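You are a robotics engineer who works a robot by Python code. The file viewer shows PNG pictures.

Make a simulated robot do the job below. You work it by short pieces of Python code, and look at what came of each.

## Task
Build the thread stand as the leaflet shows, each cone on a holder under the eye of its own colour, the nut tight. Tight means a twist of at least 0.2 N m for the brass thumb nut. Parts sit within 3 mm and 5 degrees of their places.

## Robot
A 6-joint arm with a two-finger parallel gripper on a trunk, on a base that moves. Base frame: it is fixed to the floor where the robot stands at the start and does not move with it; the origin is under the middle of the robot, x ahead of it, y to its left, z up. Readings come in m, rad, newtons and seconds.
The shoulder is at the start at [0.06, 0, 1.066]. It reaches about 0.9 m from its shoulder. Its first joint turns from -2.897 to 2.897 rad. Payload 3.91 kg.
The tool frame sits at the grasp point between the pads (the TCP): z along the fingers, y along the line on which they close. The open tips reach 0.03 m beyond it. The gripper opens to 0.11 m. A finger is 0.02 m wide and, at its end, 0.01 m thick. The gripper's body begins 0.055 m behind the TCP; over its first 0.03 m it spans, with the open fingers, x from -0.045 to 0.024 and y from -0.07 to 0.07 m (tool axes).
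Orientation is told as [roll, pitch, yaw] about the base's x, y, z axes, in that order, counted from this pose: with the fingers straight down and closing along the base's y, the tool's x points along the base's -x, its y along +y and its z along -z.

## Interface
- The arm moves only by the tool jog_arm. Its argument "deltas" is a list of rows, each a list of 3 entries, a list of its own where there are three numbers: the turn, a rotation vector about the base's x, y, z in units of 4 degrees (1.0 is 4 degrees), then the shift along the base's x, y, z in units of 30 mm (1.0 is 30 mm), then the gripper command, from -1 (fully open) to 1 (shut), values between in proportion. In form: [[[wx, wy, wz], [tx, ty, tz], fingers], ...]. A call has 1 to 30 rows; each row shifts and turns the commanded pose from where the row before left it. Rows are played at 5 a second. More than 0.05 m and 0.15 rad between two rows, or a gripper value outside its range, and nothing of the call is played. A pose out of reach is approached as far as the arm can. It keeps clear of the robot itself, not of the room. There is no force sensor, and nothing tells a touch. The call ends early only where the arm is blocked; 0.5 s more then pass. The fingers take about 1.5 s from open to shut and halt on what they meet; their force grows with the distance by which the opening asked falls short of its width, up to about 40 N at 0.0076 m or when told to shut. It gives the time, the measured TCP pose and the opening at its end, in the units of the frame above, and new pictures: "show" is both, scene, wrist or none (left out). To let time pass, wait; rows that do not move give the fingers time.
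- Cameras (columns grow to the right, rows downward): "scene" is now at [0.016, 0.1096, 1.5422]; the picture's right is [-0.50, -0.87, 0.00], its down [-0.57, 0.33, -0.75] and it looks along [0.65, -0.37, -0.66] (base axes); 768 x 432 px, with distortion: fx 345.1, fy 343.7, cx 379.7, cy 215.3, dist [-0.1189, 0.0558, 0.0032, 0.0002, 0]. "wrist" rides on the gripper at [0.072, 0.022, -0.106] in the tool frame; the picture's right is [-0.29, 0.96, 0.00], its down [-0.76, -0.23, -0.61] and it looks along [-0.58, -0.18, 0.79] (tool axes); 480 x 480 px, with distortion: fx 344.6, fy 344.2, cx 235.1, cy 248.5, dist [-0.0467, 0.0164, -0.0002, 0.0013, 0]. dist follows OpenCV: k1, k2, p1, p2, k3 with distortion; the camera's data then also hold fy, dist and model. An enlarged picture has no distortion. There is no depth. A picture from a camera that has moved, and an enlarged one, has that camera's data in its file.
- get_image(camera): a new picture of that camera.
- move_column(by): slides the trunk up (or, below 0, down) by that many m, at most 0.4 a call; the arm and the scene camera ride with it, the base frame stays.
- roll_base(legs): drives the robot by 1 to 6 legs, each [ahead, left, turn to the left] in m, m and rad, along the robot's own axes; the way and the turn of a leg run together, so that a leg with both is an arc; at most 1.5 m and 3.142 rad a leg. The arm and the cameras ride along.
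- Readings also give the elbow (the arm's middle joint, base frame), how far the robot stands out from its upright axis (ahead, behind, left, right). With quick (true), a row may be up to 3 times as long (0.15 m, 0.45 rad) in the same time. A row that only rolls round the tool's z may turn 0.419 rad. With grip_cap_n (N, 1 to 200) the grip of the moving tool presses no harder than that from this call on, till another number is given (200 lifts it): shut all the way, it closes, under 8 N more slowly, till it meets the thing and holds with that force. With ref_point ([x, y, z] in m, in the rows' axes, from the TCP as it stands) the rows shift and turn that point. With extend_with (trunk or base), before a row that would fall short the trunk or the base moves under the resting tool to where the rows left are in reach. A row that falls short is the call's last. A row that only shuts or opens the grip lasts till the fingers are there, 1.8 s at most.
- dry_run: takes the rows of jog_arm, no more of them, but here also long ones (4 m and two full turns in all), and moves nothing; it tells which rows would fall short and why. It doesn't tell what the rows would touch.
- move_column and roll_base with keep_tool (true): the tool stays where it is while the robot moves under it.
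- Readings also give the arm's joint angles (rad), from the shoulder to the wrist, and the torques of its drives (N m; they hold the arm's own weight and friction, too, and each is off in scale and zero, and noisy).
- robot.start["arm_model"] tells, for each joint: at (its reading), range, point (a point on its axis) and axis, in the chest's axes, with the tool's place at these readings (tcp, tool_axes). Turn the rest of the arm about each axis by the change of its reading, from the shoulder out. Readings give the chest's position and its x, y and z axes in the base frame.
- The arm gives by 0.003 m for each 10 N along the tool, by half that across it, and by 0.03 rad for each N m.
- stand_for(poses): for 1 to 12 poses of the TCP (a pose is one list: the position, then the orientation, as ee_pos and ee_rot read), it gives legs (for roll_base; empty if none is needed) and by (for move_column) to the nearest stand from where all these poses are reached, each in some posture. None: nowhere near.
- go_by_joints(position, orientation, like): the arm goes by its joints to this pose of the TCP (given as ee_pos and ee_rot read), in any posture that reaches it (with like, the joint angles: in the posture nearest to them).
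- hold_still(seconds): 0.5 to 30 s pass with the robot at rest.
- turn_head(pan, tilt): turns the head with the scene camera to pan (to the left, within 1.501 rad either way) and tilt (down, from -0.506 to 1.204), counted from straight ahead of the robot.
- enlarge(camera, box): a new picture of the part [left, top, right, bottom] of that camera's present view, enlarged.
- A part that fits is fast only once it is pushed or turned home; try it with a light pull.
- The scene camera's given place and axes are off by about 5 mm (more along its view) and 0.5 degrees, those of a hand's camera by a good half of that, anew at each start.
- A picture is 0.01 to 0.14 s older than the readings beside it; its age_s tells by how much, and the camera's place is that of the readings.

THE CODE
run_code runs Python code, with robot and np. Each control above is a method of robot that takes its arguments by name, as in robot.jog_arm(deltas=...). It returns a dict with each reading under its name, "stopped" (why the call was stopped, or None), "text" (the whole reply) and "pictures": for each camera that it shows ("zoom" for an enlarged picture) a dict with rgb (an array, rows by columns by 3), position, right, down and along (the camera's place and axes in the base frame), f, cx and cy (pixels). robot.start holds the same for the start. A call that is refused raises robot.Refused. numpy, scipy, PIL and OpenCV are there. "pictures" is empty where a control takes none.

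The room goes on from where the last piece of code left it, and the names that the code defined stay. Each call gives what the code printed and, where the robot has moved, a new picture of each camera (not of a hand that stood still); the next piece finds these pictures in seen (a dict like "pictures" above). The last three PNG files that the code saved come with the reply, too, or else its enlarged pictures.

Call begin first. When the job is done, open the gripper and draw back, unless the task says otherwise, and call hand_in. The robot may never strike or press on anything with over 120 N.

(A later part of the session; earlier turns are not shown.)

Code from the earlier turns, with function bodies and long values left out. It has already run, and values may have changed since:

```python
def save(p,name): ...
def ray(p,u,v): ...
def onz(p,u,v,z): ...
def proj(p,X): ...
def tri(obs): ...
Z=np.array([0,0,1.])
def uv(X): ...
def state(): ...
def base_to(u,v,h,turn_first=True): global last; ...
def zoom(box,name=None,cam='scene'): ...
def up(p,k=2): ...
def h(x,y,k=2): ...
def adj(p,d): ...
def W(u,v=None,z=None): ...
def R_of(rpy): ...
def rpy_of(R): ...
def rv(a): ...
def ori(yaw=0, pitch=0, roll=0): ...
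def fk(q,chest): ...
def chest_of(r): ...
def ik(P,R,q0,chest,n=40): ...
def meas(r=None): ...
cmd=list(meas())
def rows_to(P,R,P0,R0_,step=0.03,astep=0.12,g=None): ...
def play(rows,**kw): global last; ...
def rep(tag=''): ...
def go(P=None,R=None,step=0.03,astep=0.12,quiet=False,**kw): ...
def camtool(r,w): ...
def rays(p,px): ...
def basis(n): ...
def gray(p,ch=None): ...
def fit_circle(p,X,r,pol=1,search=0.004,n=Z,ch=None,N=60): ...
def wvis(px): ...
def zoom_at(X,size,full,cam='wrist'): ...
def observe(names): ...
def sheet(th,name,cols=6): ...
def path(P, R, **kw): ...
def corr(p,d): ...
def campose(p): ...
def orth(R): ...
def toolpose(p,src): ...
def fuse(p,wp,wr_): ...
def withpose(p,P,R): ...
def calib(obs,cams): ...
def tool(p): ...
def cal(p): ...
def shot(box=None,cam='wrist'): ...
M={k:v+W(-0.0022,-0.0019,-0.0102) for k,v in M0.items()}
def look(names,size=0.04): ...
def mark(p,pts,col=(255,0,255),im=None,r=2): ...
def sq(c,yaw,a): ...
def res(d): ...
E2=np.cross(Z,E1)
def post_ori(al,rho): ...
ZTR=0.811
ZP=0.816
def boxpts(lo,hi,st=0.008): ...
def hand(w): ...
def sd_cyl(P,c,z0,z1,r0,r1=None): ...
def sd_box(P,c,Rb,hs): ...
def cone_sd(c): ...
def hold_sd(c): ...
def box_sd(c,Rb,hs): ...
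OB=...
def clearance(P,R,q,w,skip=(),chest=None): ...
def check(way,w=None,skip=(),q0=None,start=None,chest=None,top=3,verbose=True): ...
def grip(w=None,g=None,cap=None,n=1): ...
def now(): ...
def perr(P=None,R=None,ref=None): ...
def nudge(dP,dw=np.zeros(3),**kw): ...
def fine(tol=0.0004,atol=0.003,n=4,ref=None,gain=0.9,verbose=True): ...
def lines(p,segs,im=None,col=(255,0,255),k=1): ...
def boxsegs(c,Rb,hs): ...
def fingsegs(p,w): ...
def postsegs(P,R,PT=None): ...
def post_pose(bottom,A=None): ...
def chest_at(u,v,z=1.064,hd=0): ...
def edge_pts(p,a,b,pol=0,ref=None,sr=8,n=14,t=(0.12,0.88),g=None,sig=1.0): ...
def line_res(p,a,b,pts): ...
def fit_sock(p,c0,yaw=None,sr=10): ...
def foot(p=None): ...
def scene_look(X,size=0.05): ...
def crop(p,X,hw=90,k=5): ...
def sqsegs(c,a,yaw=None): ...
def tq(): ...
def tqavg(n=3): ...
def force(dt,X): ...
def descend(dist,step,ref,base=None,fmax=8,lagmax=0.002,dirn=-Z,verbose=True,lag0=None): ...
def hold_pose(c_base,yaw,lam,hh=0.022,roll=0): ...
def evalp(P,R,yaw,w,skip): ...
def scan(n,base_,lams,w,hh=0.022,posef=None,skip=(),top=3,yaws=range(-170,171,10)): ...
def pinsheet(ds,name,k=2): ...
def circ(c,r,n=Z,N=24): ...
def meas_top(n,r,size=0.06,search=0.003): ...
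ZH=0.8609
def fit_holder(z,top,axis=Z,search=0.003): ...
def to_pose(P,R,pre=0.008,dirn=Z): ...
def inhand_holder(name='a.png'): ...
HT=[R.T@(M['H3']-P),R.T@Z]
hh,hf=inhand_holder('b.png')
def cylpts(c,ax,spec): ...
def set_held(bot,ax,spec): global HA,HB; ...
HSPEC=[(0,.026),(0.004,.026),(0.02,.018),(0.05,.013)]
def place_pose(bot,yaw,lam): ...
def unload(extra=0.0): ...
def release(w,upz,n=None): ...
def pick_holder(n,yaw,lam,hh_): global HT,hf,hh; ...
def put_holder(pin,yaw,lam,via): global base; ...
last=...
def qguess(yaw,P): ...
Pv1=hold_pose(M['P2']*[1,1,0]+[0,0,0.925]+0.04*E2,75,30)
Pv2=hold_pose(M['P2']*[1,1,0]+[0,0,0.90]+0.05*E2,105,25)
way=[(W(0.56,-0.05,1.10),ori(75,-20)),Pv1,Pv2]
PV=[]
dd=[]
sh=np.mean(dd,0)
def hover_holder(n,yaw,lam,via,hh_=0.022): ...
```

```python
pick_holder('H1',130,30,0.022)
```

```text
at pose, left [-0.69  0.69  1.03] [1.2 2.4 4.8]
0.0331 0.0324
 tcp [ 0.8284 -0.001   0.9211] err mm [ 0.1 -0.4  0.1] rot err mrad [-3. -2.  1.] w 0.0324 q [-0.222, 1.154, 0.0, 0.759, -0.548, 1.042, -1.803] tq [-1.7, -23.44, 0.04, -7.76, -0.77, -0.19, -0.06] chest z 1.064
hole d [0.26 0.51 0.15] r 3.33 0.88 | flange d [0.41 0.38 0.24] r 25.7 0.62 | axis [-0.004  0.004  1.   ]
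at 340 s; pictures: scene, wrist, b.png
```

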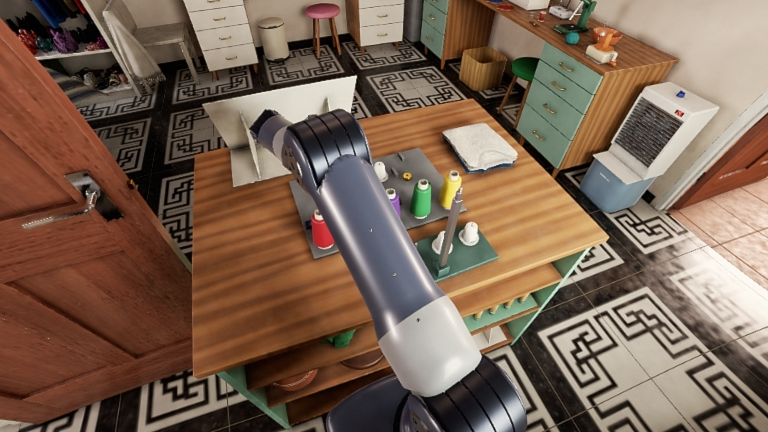

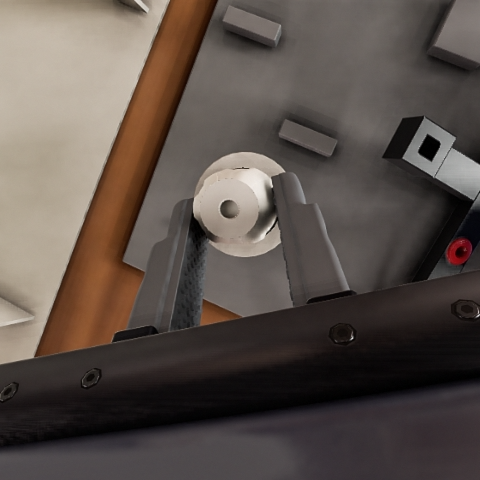

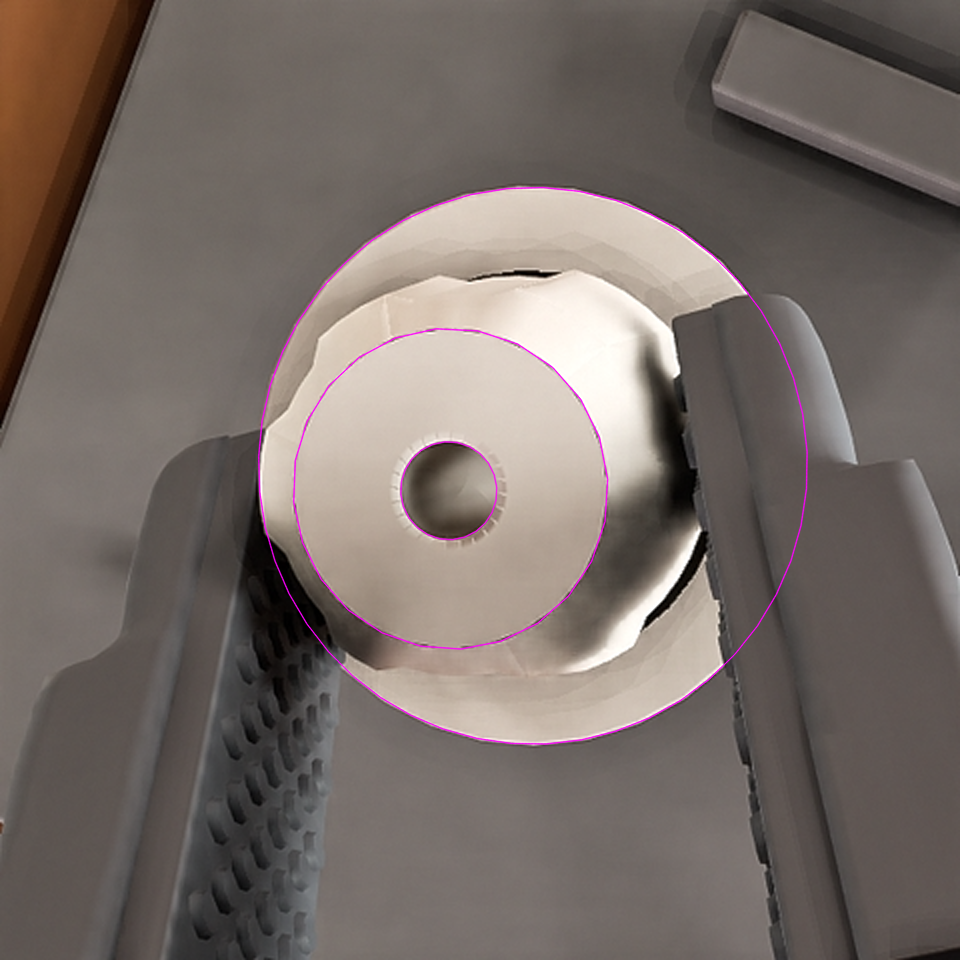

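```python
ax=(hh-hf)/np.linalg.norm(hh-hf); ax=(ax+HT[1])/2; set_held(hf-0.004*ax,ax,HSPEC)
print(put_holder('P2',75,30,[(W(0.55,-0.08,1.02),None)]))
```

```text
[ 8.28e-01 -1.00e-03  1.02e+00] q [-0.22  1.04  0.67 -0.49  1.22 -1.92] ikerr 0.0000 lim 0.63 dq 0.03 sing 1.07 [('held/hub', 61), ('fing/hub', 73), ('body/Cr', 79), ('held/tray', 79)]
[ 0.55 -0.08  1.02] q [-0.18  0.53  1.57 -0.48  1.32 -0.93] ikerr 0.0000 lim 0.69 dq 0.07 sing 1.21 [('held/Cb', 47), ('held/Cr', 62), ('fing/Cb', 63), ('held/Cp', 74)]
[ 0.532 -0.164  0.942] q [ 0.01  0.63  1.72 -0.6   1.03 -0.94] ikerr 0.0000 lim 0.73 dq 0.04 sing 1.03 [('cam/post', 25), ('held/post', 36), ('fing/post', 40), ('held/hP3', 49)]
[ 0.532 -0.164  0.922] q [ 0.01  0.67  1.73 -0.62  0.99 -0.9 ] ikerr 0.0000 lim 0.92 dq 0.04 sing 0.99 [('cam/post', 25), ('held/post', 36), ('held/sock', 39), ('fing/post', 40)]
[ 0.532 -0.164  0.863] q [ 0.01  0.81  1.73 -0.68  0.87 -0.79] ikerr 0.0000 lim 0.92 dq 0.05 sing 0.87 [('fing/plate', 16), ('body/P1', 19), ('body/Cb', 24), ('cam/post', 25)]
hole d [0.25 0.51 0.14] r 3.32 1.0 | flange d [0.43 0.35 0.25] r 25.7 0.63 | axis [-0.002  0.002  1.   ]
fine 3 left mm [-0.22  0.07 -0.08] mrad [-1.   2.1 -0. ]
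2.0 ref [ 0.5281 -0.1777  0.8725] off [0.1 0.2 0.3] rot [ 1. -1. -1.] F [-0.4  0.7  1.4] w 0.0324
4.0 ref [ 0.5281 -0.1771  0.8702] off [0.1 0.8 0. ] rot [ 1. -0. -1.] F [-0.  -1.  -1.5] w 0.0324
6.0 ref [ 0.5274 -0.1778  0.8679] off [-0.6  0.1 -0.2] rot [-1. -2.  0.] F [ 0.3 -1.6  2.3] w 0.0324
8.0 ref [ 0.5283 -0.1775  0.8656] off [ 0.2  0.5 -0.5] rot [-2. -0. -2.] F [-0.2 -2.3  1.7] w 0.0324
10.0 ref [ 0.5278 -0.1772  0.8633] off [-0.2  0.8 -0.8] rot [-2. -1. -1.] F [ 0.4 -2.3  1.5] w 0.0324
12.0 ref [ 0.5277 -0.1771  0.8614] off [-0.3  0.8 -0.7] rot [-1.  0. -2.] F [-1.1 -2.   0.7] w 0.0324
7.0 ref [ 0.5286 -0.1776  0.8551] off [ 0.6  0.3 -0. ] rot [-1. -2. -0.] F [ 0.1 -3.2  1.2] w 0.0324
14.0 ref [ 0.5277 -0.1777  0.8483] off [-0.3  0.2  0.2] rot [-3. -1. -2.] F [-0.2 -5.7  1.1] w 0.0324
21.0 ref [ 0.5277 -0.1782  0.8411] off [-0.3 -0.2 -0. ] rot [-2. -1.  0.] F [ 0.3 -3.4  1.1] w 0.0324
28.0 ref [ 0.528  -0.1779  0.8335] off [-0.   0.  -0.6] rot [-2. -1.  0.] F [ 0.1 -4.4  1.4] w 0.0324
35.0 ref [ 0.5278 -0.1781  0.8275] off [-0.2 -0.2  0.4] rot [-3. -0. -1.] F [ 0.6 -5.2  1.9] w 0.0324
42.0 ref [ 0.5272 -0.178   0.8204] off [-0.8 -0.1  0.2] rot [-3.  1. -1.] F [ 0.5 -6.2  1. ] w 0.0324
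1.5 ref [ 0.5279 -0.1784  0.8188] off [-0.1 -0.4  0.1] rot [-3. -0. -1.] F [ 0.4 -5.9  0.6] w 0.0324
3.0 ref [ 0.5279 -0.1781  0.8163] off [-0.2 -0.2 -0.9] rot [-4. -0.  0.] F [ 0.7 -5.7  1.2] w 0.0324
4.5 ref [ 0.5278 -0.1781  0.8162] off [-0.2 -0.2  0.5] rot [-4. -1. -0.] F [ 0.7 -6.1  0.7] w 0.0324
6.0 ref [ 0.5276 -0.1784  0.8157] off [-0.5 -0.5  1.6] rot [-5.  2. -2.] F [ 0.6 -6.5  8. ] w 0.0324
contact
True
at 360 s; pictures: scene, wrist, b.png, a.png
```

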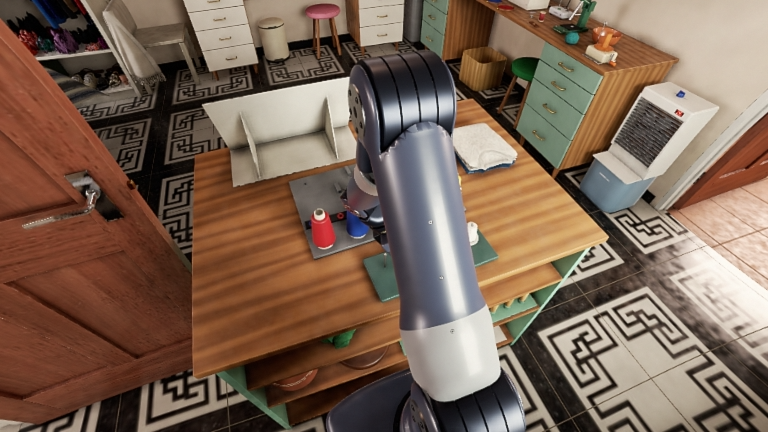

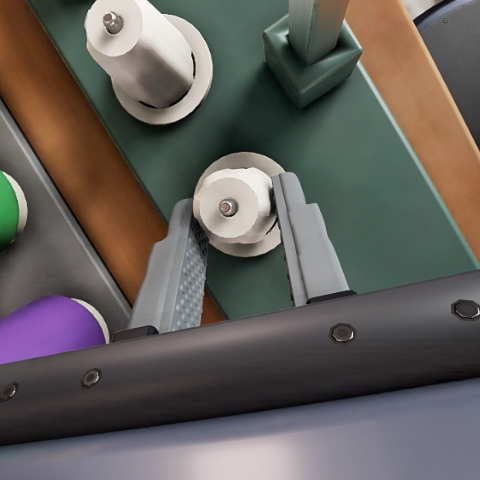

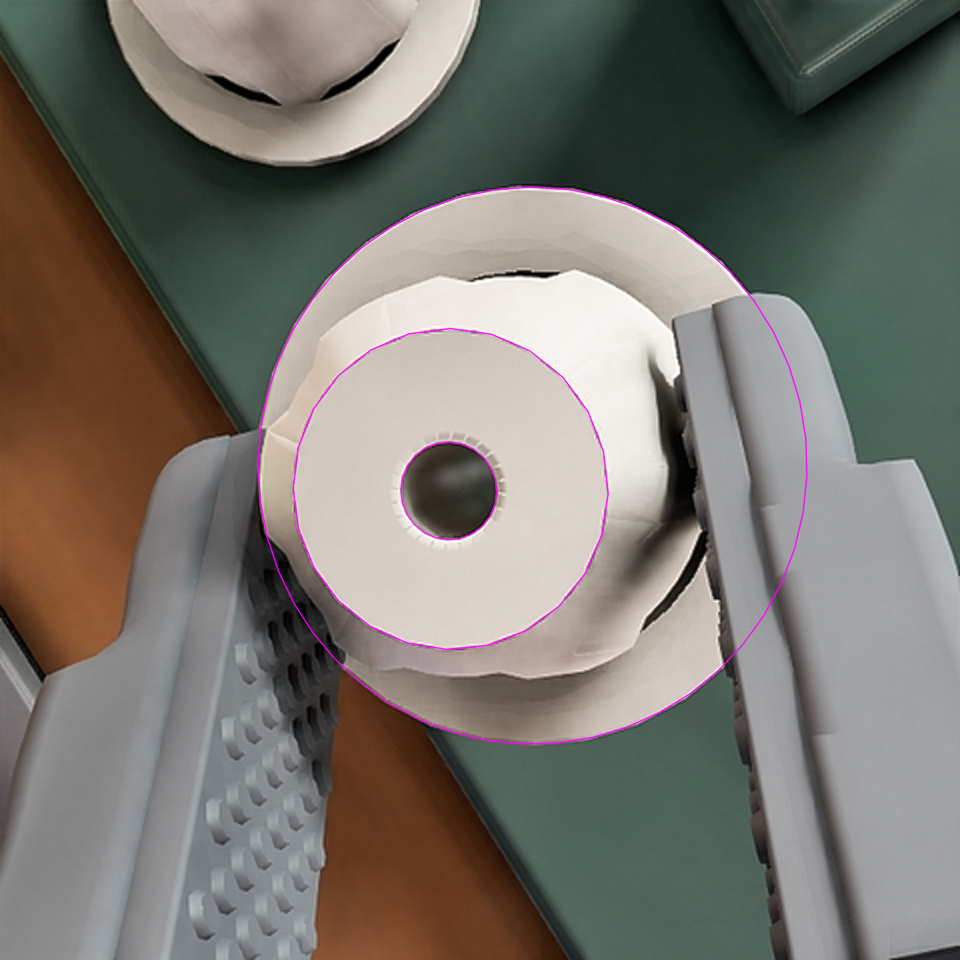

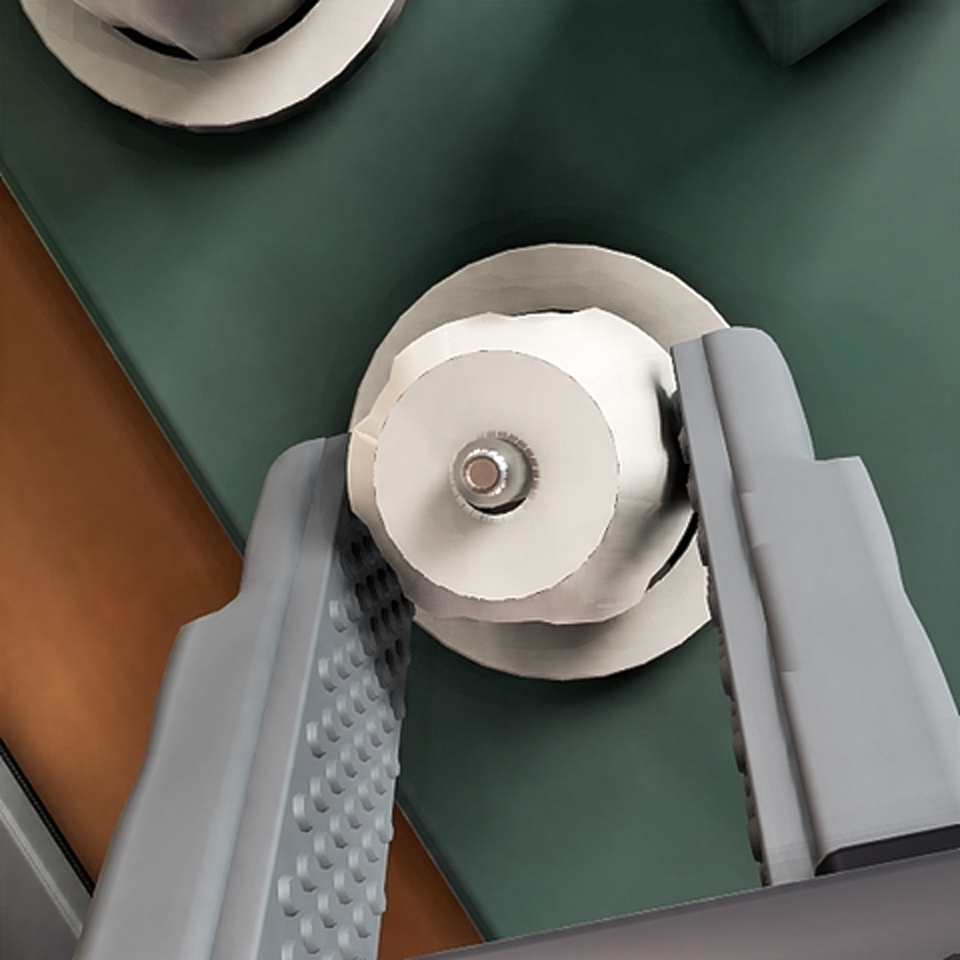

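```python
release(0.048,0.06); OB['hP2']=hold_sd(M['P2']*[1,1,0]+[0,0,ZP+0.05])
M['H2']=W(0.8365,-0.196,ZH)
hover_holder('H2',120,25,[(W(0.55,-0.10,1.02),cmd[1]),(W(0.80,-0.16,1.02),None)])
```

```text
[ 0.55 -0.1   1.02] q [-0.14  0.53  1.58 -0.5   1.3  -0.96] ikerr 0.0000 lim 0.71 dq 0.05 sing 1.03 [('cam/post', 34), ('fing/hP2', 43), ('fing/P2', 45), ('fing/post', 48)]
[ 0.8  -0.16  1.02] q [ 0.04  0.96  0.79 -0.4   1.17 -2.01] ikerr 0.0000 lim 0.72 dq 0.07 sing 1.16 [('fing/Cp', 65), ('fing/Cb', 74), ('fing/Cg', 103), ('cam/post', 105)]
[ 0.83  -0.185  0.915] q [ 0.08  1.19  0.69 -0.41  1.05 -2.  ] ikerr 0.0000 lim 0.65 dq 0.04 sing 1.05 [('body/Cp', 70), ('fing/tray', 73), ('fing/nut', 75), ('fing/table', 80)]
[ 0.83  -0.185  0.86 ] q [ 0.08  1.27  0.69 -0.44  0.97 -1.96] ikerr 0.0000 lim 0.66 dq 0.03 sing 0.97 [('fing/tray', 18), ('fing/table', 25), ('fing/nut', 39), ('body/hub', 51)]
[-0.0003  0.0001  0.    ] 0.003363139087833222 0.85 [-0.0003  0.0002 -0.046 ] 0.025787322722093484 1.0
at 369 s; pictures: scene, wrist, a.png
```

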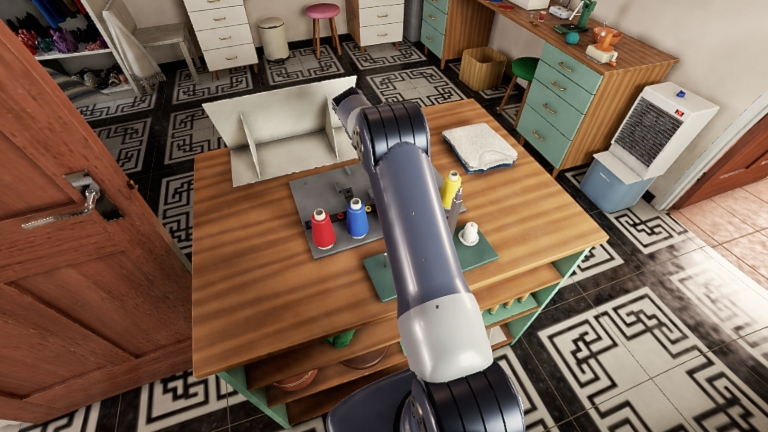

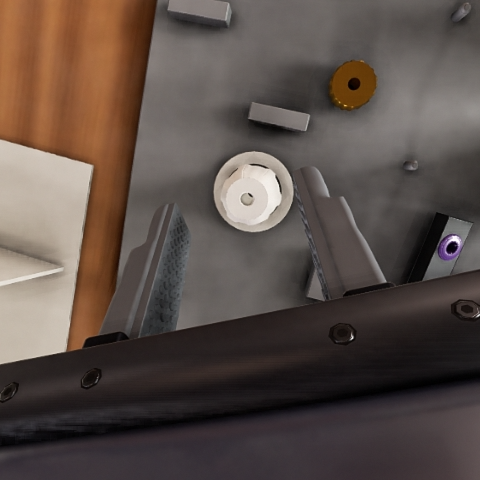

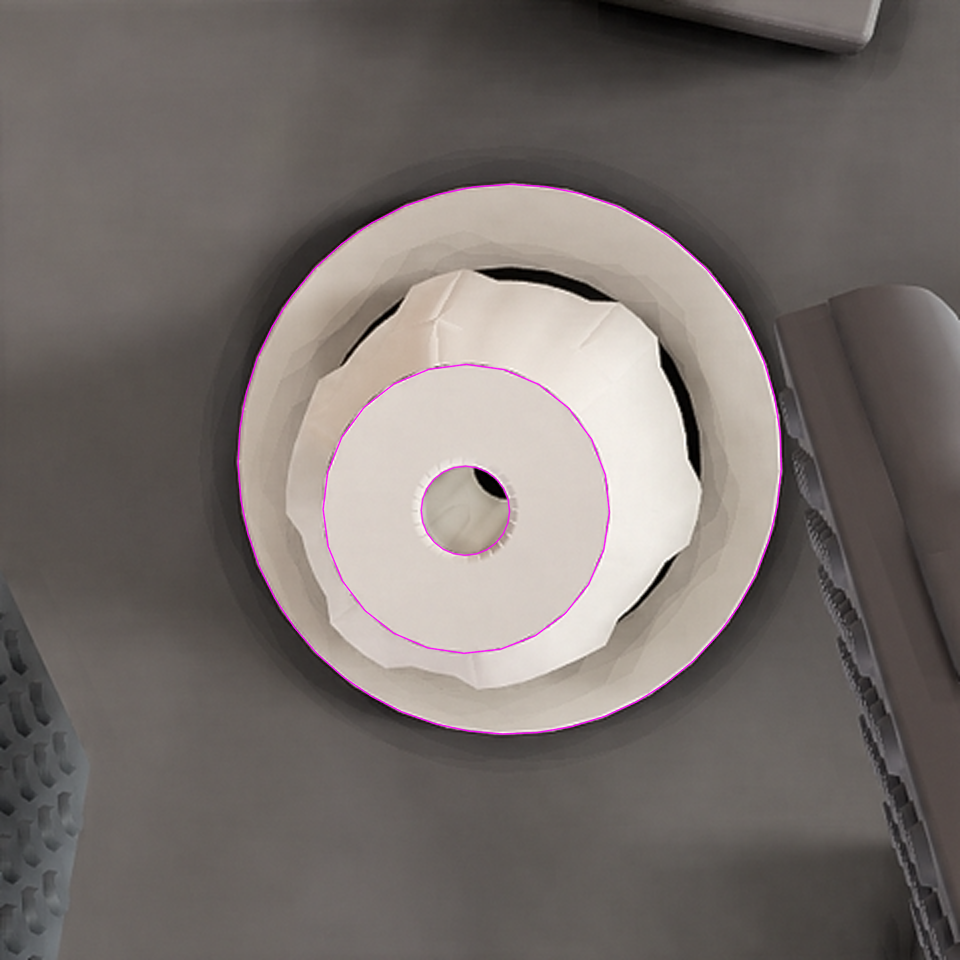

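```python
pick_holder('H2',120,25,0.022)
ax=(hh-hf)/np.linalg.norm(hh-hf)
if 0.028<last['width']<0.036 and np.linalg.norm(ax-HT[1])<0.03:
    ax=(ax+HT[1])/2; set_held(hf-0.004*ax,ax,HSPEC)
    M['P1']=M['P1']+W(0,-0.0003,0)
    print(put_holder('P1',105,25,[(W(0.55,-0.09,1.02),None)]))
```

```text
at pose, left [-1.1  -1.47 -0.1 ] [ 3.9 -3.3 -0.6]
0.0312 0.0303
 tcp [ 0.8296 -0.1863  0.9218] err mm [-0.2 -1.5 -0.4] rot err mrad [-3. -1.  2.] w 0.0303 q [0.08, 1.171, 0.0, 0.695, -0.414, 1.058, -2.004] tq [-1.27, -23.95, -0.35, -7.92, -0.56, -0.22, -0.13] chest z 1.0644
hole d [-0.57 -1.35 -0.27] r 3.34 1.0 | flange d [-0.56 -0.84 -0.26] r 25.77 0.61 | axis [0.007 0.004 1.   ]
[ 0.83  -0.185  1.02 ] q [ 0.08  1.07  0.59 -0.38  1.25 -2.09] ikerr 0.0000 lim 0.56 dq 0.04 sing 1.09 [('held/nut', 77), ('held/tray', 78), ('body/Cp', 81), ('held/hub', 94)]
[ 0.55 -0.09  1.02] q [-0.15  0.4   1.74 -0.52  1.02 -1.4 ] ikerr 0.0000 lim 0.65 dq 0.10 sing 1.01 [('held/Cp', 46), ('held/Cb', 51), ('fing/Cp', 64), ('fing/Cb', 68)]
[ 0.521 -0.088  0.944] q [-0.16  0.5   1.9  -0.63  0.8  -1.2 ] ikerr 0.0000 lim 0.75 dq 0.05 sing 0.80 [('held/hP2', 48), ('held/P2', 54), ('cam/post', 68), ('held/Cb', 75)]
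[ 0.521 -0.088  0.924] q [-0.16  0.55  1.91 -0.66  0.75 -1.15] ikerr 0.0000 lim 0.74 dq 0.05 sing 0.75 [('held/hP2', 40), ('held/P2', 49), ('fing/hP2', 64), ('cam/post', 68)]
[ 0.521 -0.088  0.865] q [-0.16  0.71  1.92 -0.81  0.63 -0.97] ikerr 0.0000 lim 0.73 dq 0.06 sing 0.63 [('fing/plate', 18), ('held/hP2', 27), ('fing/table', 30), ('body/Cb', 47)]
hole d [-0.52 -1.33 -0.25] r 3.31 0.73 | flange d [-0.49 -0.92 -0.23] r 25.8 0.59 | axis [0.    0.005 1.   ]
fine 4 left mm [-0.06  0.3  -0.15] mrad [ 3.7  2.9 -0.1]
2.0 ref [ 0.5245 -0.1007  0.8724] off [ 0.3 -0.1  0.2] rot [-4. -2.  1.] F [ 0.2  0.1 -0.6] w 0.0305
4.0 ref [ 0.5252 -0.1012  0.871 ] off [ 1.  -0.6  0.8] rot [-3. -2. -0.] F [-0.1  0.5  1.6] w 0.0305
6.0 ref [ 0.5241 -0.1017  0.8687] off [-0.  -1.2  0.6] rot [-4. -1. -2.] F [-0.2  0.4  1.2] w 0.0305
8.0 ref [ 0.5245 -0.1018  0.8665] off [ 0.4 -1.2  0.3] rot [-3. -2. -1.] F [-0.3  0.5  1.1] w 0.0305
10.0 ref [ 0.5244 -0.1005  0.8654] off [0.3 0.1 1.3] rot [-3. -2.  0.] F [-0.8  1.7  2.4] w 0.0305
12.0 ref [ 0.5242 -0.1013  0.863 ] off [ 0.1 -0.7  0.8] rot [-5. -2.  1.] F [0.3 0.3 1.4] w 0.0305
7.0 ref [ 0.5246 -0.1011  0.8564] off [ 0.4 -0.6  1.2] rot [-4. -1. -1.] F [ 0.7 -0.7 -1.4] w 0.0305
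14.0 ref [ 0.5245 -0.1018  0.8488] off [ 0.4 -1.2  0.6] rot [-5. -1. -1.] F [ 1.2 -1.  -2. ] w 0.0305
21.0 ref [ 0.5236 -0.1008  0.8411] off [-0.5 -0.2 -0.1] rot [-6. -1. -0.] F [ 1.1 -2.1 -1.6] w 0.0305
28.0 ref [ 0.524  -0.1012  0.833 ] off [-0.1 -0.6 -1.1] rot [-5. -2. -0.] F [ 1.2 -2.5  0.6] w 0.0305
35.0 ref [ 0.5235 -0.1009  0.8266] off [-0.6 -0.4 -0.5] rot [-7. -2. -1.] F [ 2.2 -3.8 -1.6] w 0.0305
42.0 ref [ 0.5238 -0.1013  0.8204] off [-0.4 -0.7  0.2] rot [-5. -0. -3.] F [ 0.7 -2.9 -2.2] w 0.0305
1.5 ref [ 0.5244 -0.1006  0.8191] off [ 0.3 -0.1  0.4] rot [-5. -2. -1.] F [ 0.5 -3.3 -1.8] w 0.0305
3.0 ref [ 0.5245 -0.1008  0.8178] off [ 0.3 -0.2  0.7] rot [-3. -2. -1.] F [ 0.  -2.  -1.1] w 0.0305
4.5 ref [ 0.5244 -0.1009  0.816 ] off [ 0.3 -0.3  0.4] rot [-4. -2. -1.] F [ 1.5 -1.3 -2.5] w 0.0305
6.0 ref [ 0.5241 -0.1007  0.8156] off [-0.  -0.1  1.4] rot [-6. -5.  1.] F [ 1.8 -3.1  0.2] w 0.0305
7.5 ref [ 0.5237 -0.1006  0.8155] off [-0.4 -0.1  2.8] rot [-6. -4.  1.] F [-0.   0.4  3.8] w 0.0305
9.0 ref [ 0.5242 -0.1009  0.8156] off [ 0.  -0.3  4.4] rot [-6. -6. -0.] F [ 0.7 -0.8  6.7] w 0.0305
contact
True
at 395 s; pictures: scene, wrist, b.png, a.png
```

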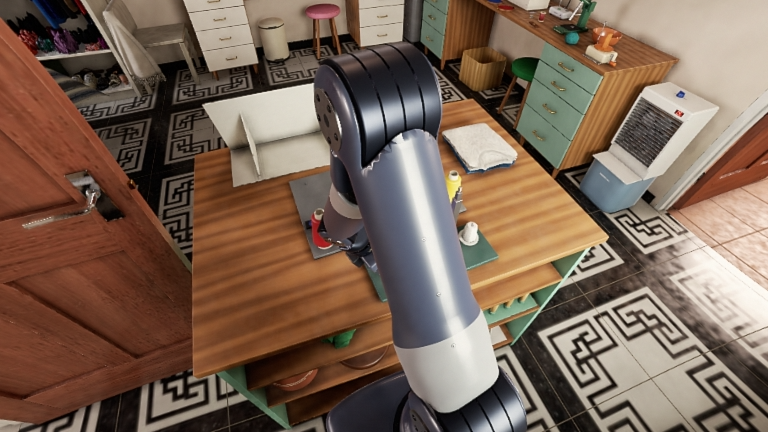

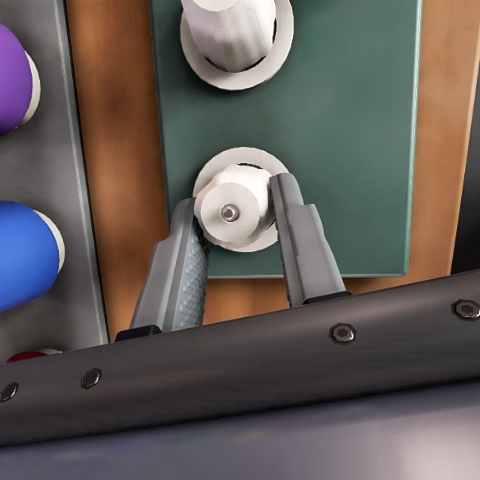

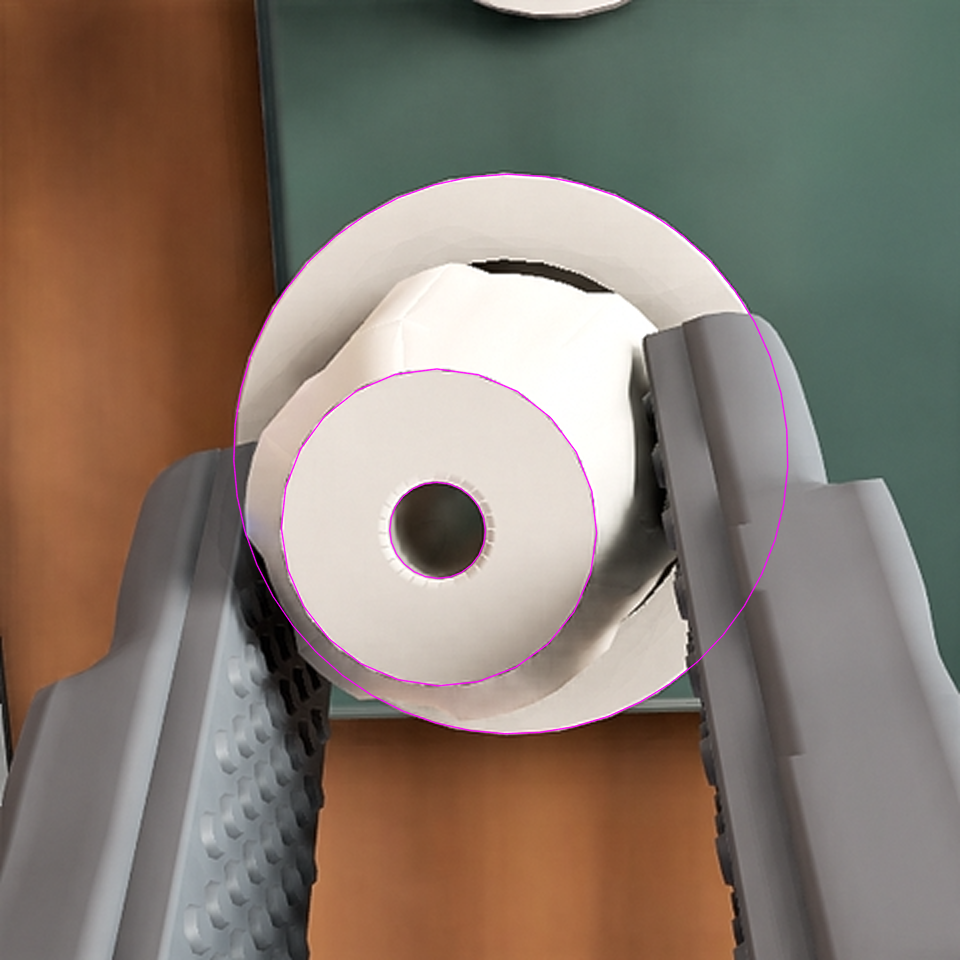

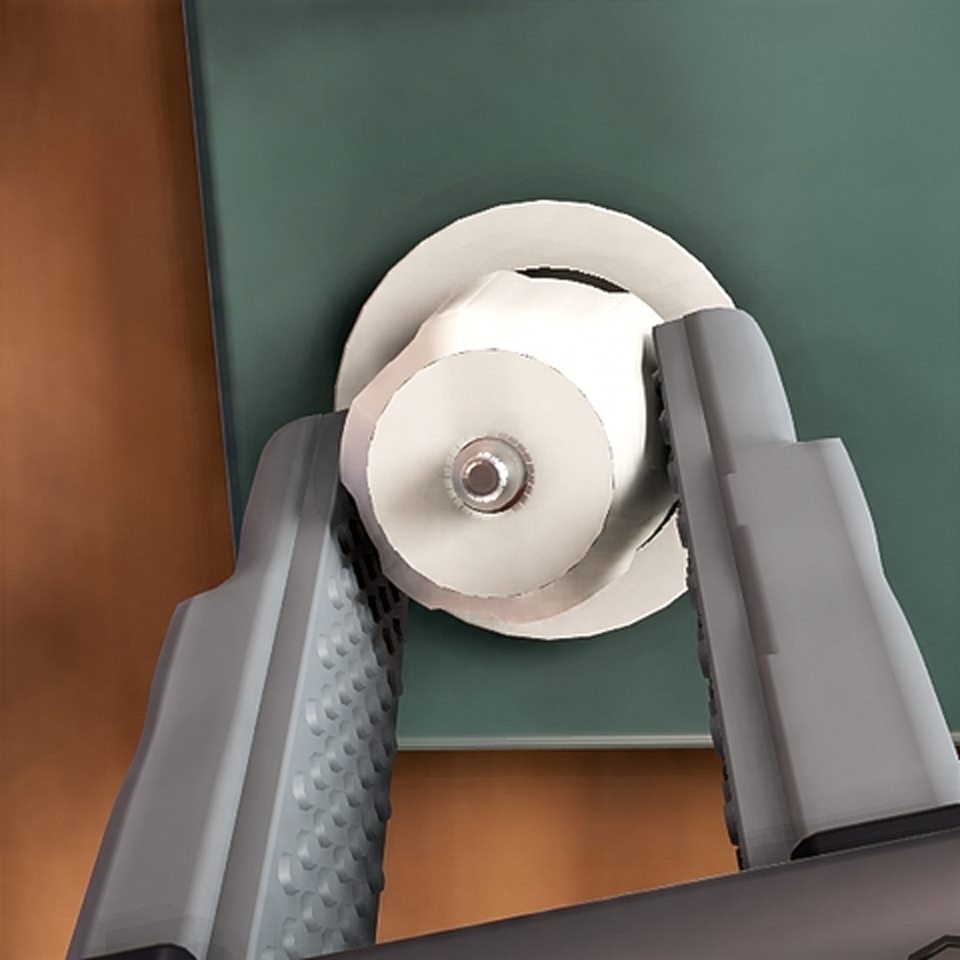

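```python
release(0.048,0.06); OB['hP1']=hold_sd(M['P1']*[1,1,0]+[0,0,ZP+0.05])
go(W(0.54,-0.07,1.03),quiet=True)
ZC=0.9259
for n in('Cr','Cb','Cp','Cg','Cy'): M[n][2]=ZC; OB[n]=cone_sd(M[n])
HC=0.080
for n in('Cy','Cp'): scan(n,M[n]*[1,1,0]+[0,0,ZTR],(25,),0.066,hh=HC,top=12)
for n in('P1','P2'): scan(n,M[n]*[1,1,0]+[0,0,ZP+0.004],(25,),0.06,hh=HC,top=8,skip=['h'+n])
d=look(['Cb','Cp','Cr']); z=shot(); 
def conesegs(top,ax=Z):
    return circ(top,0.0094,ax)+circ(top,0.0115,ax)+circ(top-0.017*ax,0.0205,ax)+circ(top-0.104*ax,0.030,ax)+circ(top-0.115*ax,0.022,ax)
s=scene_look(M['Cg']-0.05*Z,0.25); save(lines(s,conesegs(M['Cg'])+conesegs(M['Cy']),k=2),'a.png')
```

```text
Cy 25 [(57, -100, 'fing/Cg', np.float64(0.78)), (54, -90, 'elbow/post', np.float64(0.68)), (51, -110, 'fing/Cg', np.float64(0.88)), (44, -120, 'fing/Cg', np.float64(0.97)), (37, -80, 'elbow/post', np.float64(0.59)), (37, -130, 'fing/Cg', np.float64(1.06)), (30, -140, 'fing/Cg', np.float64(1.14)), (25, -150, 'fing/Cg', np.float64(1.21)), (23, 130, 'body/Cg', np.float64(1.4)), (23, 120, 'body/Cg', np.float64(1.37)), (23, 110, 'body/Cg', np.float64(1.32)), (23, 100, 'body/Cg', np.float64(1.26))]
Cp 25 [(23, 130, 'body/Cb', np.float64(1.59)), (23, 120, 'body/Cb', np.float64(1.54)), (23, 110, 'body/Cb', np.float64(1.48)), (23, 100, 'body/Cb', np.float64(1.42)), (23, 90, 'body/Cb', np.float64(1.35)), (23, 80, 'body/Cb', np.float64(1.28)), (23, 70, 'body/Cb', np.float64(1.2)), (23, 60, 'body/Cb', np.float64(1.13)), (23, 50, 'fing/Cb', np.float64(1.06)), (23, -50, 'body/Cg', np.float64(0.93)), (23, -60, 'body/Cg', np.float64(0.99)), (23, -70, 'body/Cg', np.float64(1.05))]
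P1 25 [(65, 110, 'fing/hP2', np.float64(1.93)), (65, 100, 'fing/Cb', np.float64(1.88)), (62, 90, 'fing/Cb', np.float64(1.82)), (61, 120, 'fing/hP2', np.float64(1.99)), (57, 80, 'body/Cb', np.float64(1.76)), (55, 130, 'fing/hP2', np.float64(2.04)), (51, 140, 'fing/hP2', np.float64(2.08)), (47, 150, 'fing/hP2', np.float64(2.11))]
P2 25 [(39, 0, 'fing/hP3', np.float64(1.42)), (36, 10, 'cam/post', np.float64(1.44)), (35, -10, 'fing/post', np.float64(1.4)), (31, 20, 'cam/post', np.float64(1.47)), (29, -20, 'fing/post', np.float64(1.4)), (28, 30, 'cam/post', np.float64(1.5)), (26, 40, 'cam/post', np.float64(1.55)), (24, 50, 'cam/post', np.float64(1.6))]
at 399 s; pictures: scene, wrist, a.png
```

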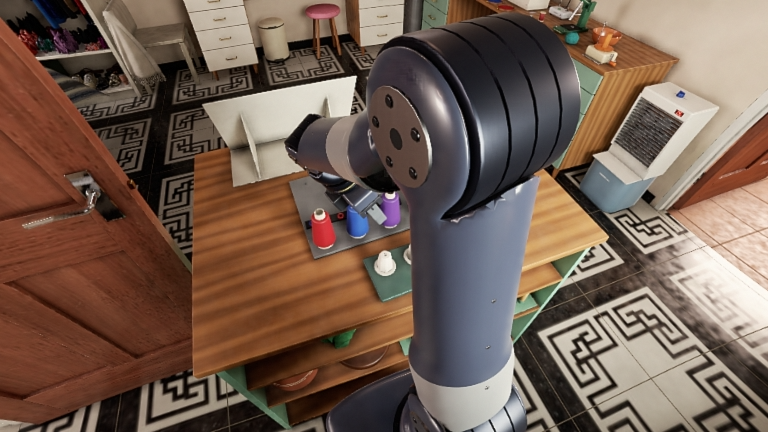

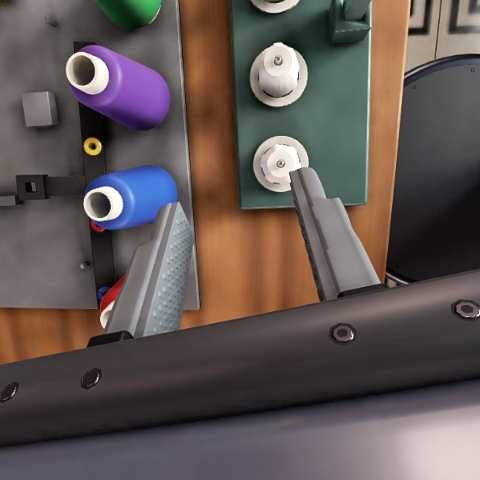

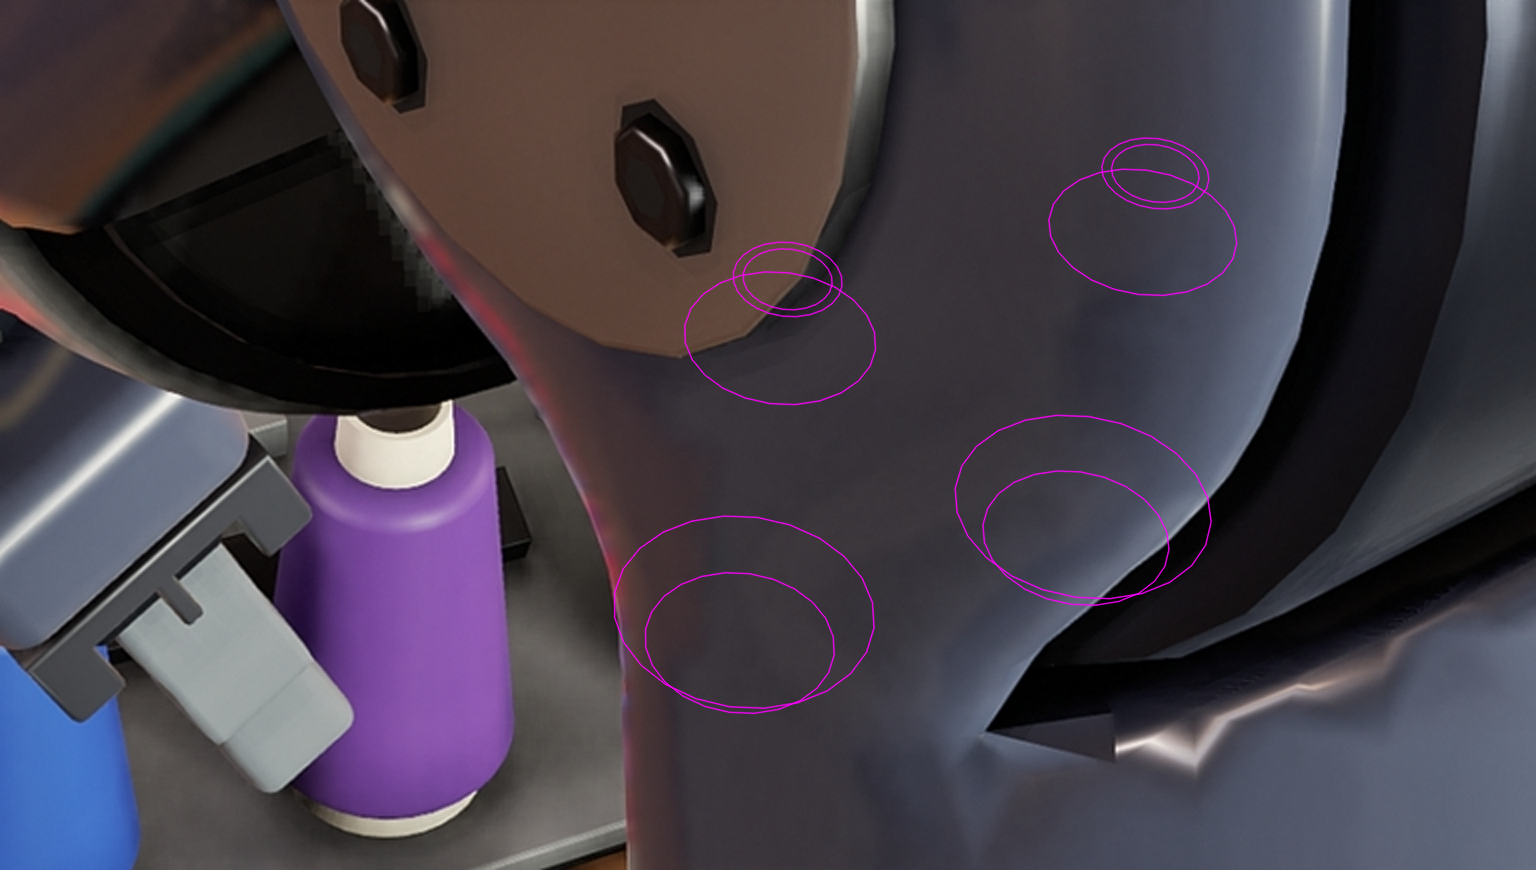

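```python
HC=0.082
def hover_cone(n,yaw,lam,via):
    Pp,Rp=hold_pose(M[n]*[1,1,0]+[0,0,ZTR],yaw,lam,HC)
    way=[(p_,Rp if r_ is None else r_) for p_,r_ in via]+[(Pp+0.055*Z,Rp),(Pp,Rp)]
    if check(way,w=0.068,skip=[n],top=4)<0.015: print('NOT CLEAR'); return False
    grip(0.068)
    for P,R in way[:-1]: go(P,R,quiet=True,step=0.025)
    z=zoom_at(M[n]-0.02*Z,0.08,shot()); f=fit_circle(z,M[n],0.0094,search=0.004)
    print(uv(f['C']-M[n]).round(4),f['r'],f['inl'])
    save(lines(z,conesegs(f['C']),k=2),'a.png')
    M[n]=f['C']; return True
hover_cone('Cy',100,25,[(W(0.64,-0.10,1.06),cmd[1]),(W(0.665,-0.32,1.06),None)])
```

```text
[ 0.64 -0.1   1.06] q [-0.1   0.55  1.37 -0.47  1.19 -1.56] ikerr 0.0000 lim 0.82 dq 0.06 sing 1.08 [('fing/Cb', 86), ('fing/Cp', 112), ('cam/post', 113), ('fing/post', 113)]
[ 0.665 -0.32   1.06 ] q [ 0.34  0.7   1.13 -0.42  1.12 -1.92] ikerr 0.0000 lim 0.83 dq 0.03 sing 1.12 [('body/post', 99), ('fing/Cp', 103), ('fing/Cg', 104), ('fing/Cb', 108)]
[ 0.664 -0.328  0.975] q [ 0.35  0.81  1.22 -0.47  0.94 -1.84] ikerr 0.0000 lim 0.92 dq 0.04 sing 0.94 [('fing/Cg', 70), ('body/Cg', 80), ('fore/post', 89), ('body/post', 105)]
[ 0.664 -0.328  0.92 ] q [ 0.35  0.89  1.26 -0.52  0.83 -1.77] ikerr 0.0000 lim 1.10 dq 0.04 sing 0.83 [('body/Cg', 25), ('fing/Cg', 45), ('wrist2/Cg', 54), ('fore/post', 59)]
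[-0.0015 -0.0011  0.    ] 0.009366080817849837 0.7666666666666667
at 405 s; pictures: scene, wrist, a.png
```

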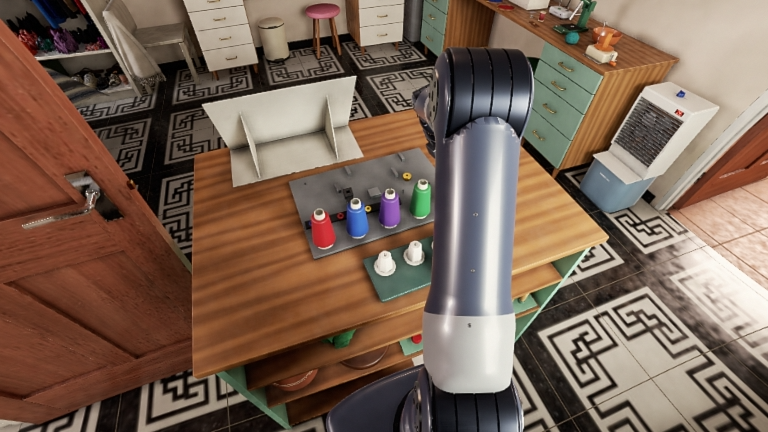

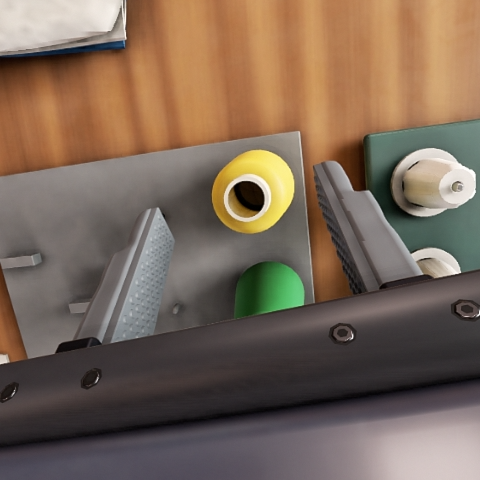

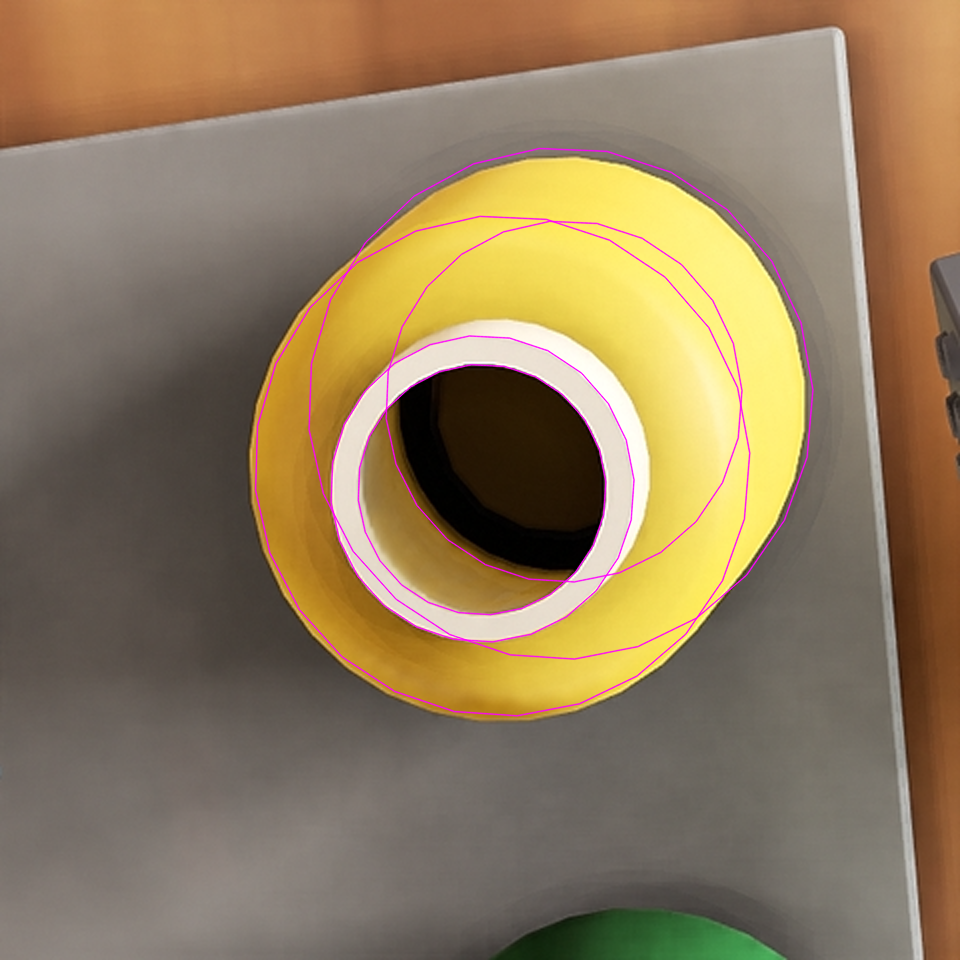

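```python
CSPEC=[(0,.023),(0.009,.029),(0.05,.026),(0.098,.021),(0.115,.012)]
def inhand_cone(name='b.png'):
    full=shot(); P,R=full['tool']; top=P+R@HT[0]; ax=R@HT[1]
    z=zoom_at(top-0.03*ax,0.085,full); f=fit_circle(z,top,0.0094,n=ax,search=0.004)
    print('top d',(R.T@(f['C']-top)*1e3).round(2),'r',round(f['r']*1e3,2),round(f['inl'],2))
    save(lines(z,circ(f['C'],f['r'],ax)+circ(f['C']-0.104*ax,0.029,ax,48),k=2),name)
    return R.T@(f['C']-P)
def pick_cone(n,yaw,lam):
    global HT
    Pp,Rp=hold_pose(M[n]*[1,1,0]+[0,0,ZTR],yaw,lam,HC)
    to_pose(Pp,Rp); P,R=now()
    print(grip(g=1,cap=8),grip(g=1,cap=20,n=2))
    P2,R2=now(); P=(P+P2)/2; HT=[R.T@(M[n]-P),R.T@Z]
    go(cmd[0]+0.012*Z,step=0.004,quiet=True); go(cmd[0]+0.06*Z,step=0.015)
    t=inhand_cone(); OB.pop(n,None); set_held(t-0.115*HT[1],HT[1],CSPEC)
pick_cone('Cy',100,25)
```

```text
at pose, left [ 0.13 -0.27 -1.37] [ 1.5 -4.9 -3.3]
0.0435 0.0433
 tcp [ 0.6622 -0.3295  0.9919] err mm [-0.4 -0.2 -0.3] rot err mrad [ 3. -5.  4.] w 0.0433 q [0.356, 0.775, 0.0, 1.222, -0.457, 0.963, -1.868] tq [-1.54, -19.48, -0.57, -7.49, -0.69, -0.29, -0.02] chest z 1.0654
top d [-1.    0.78 -0.46] r 9.38 0.75
at 412 s; pictures: scene, wrist, b.png
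```

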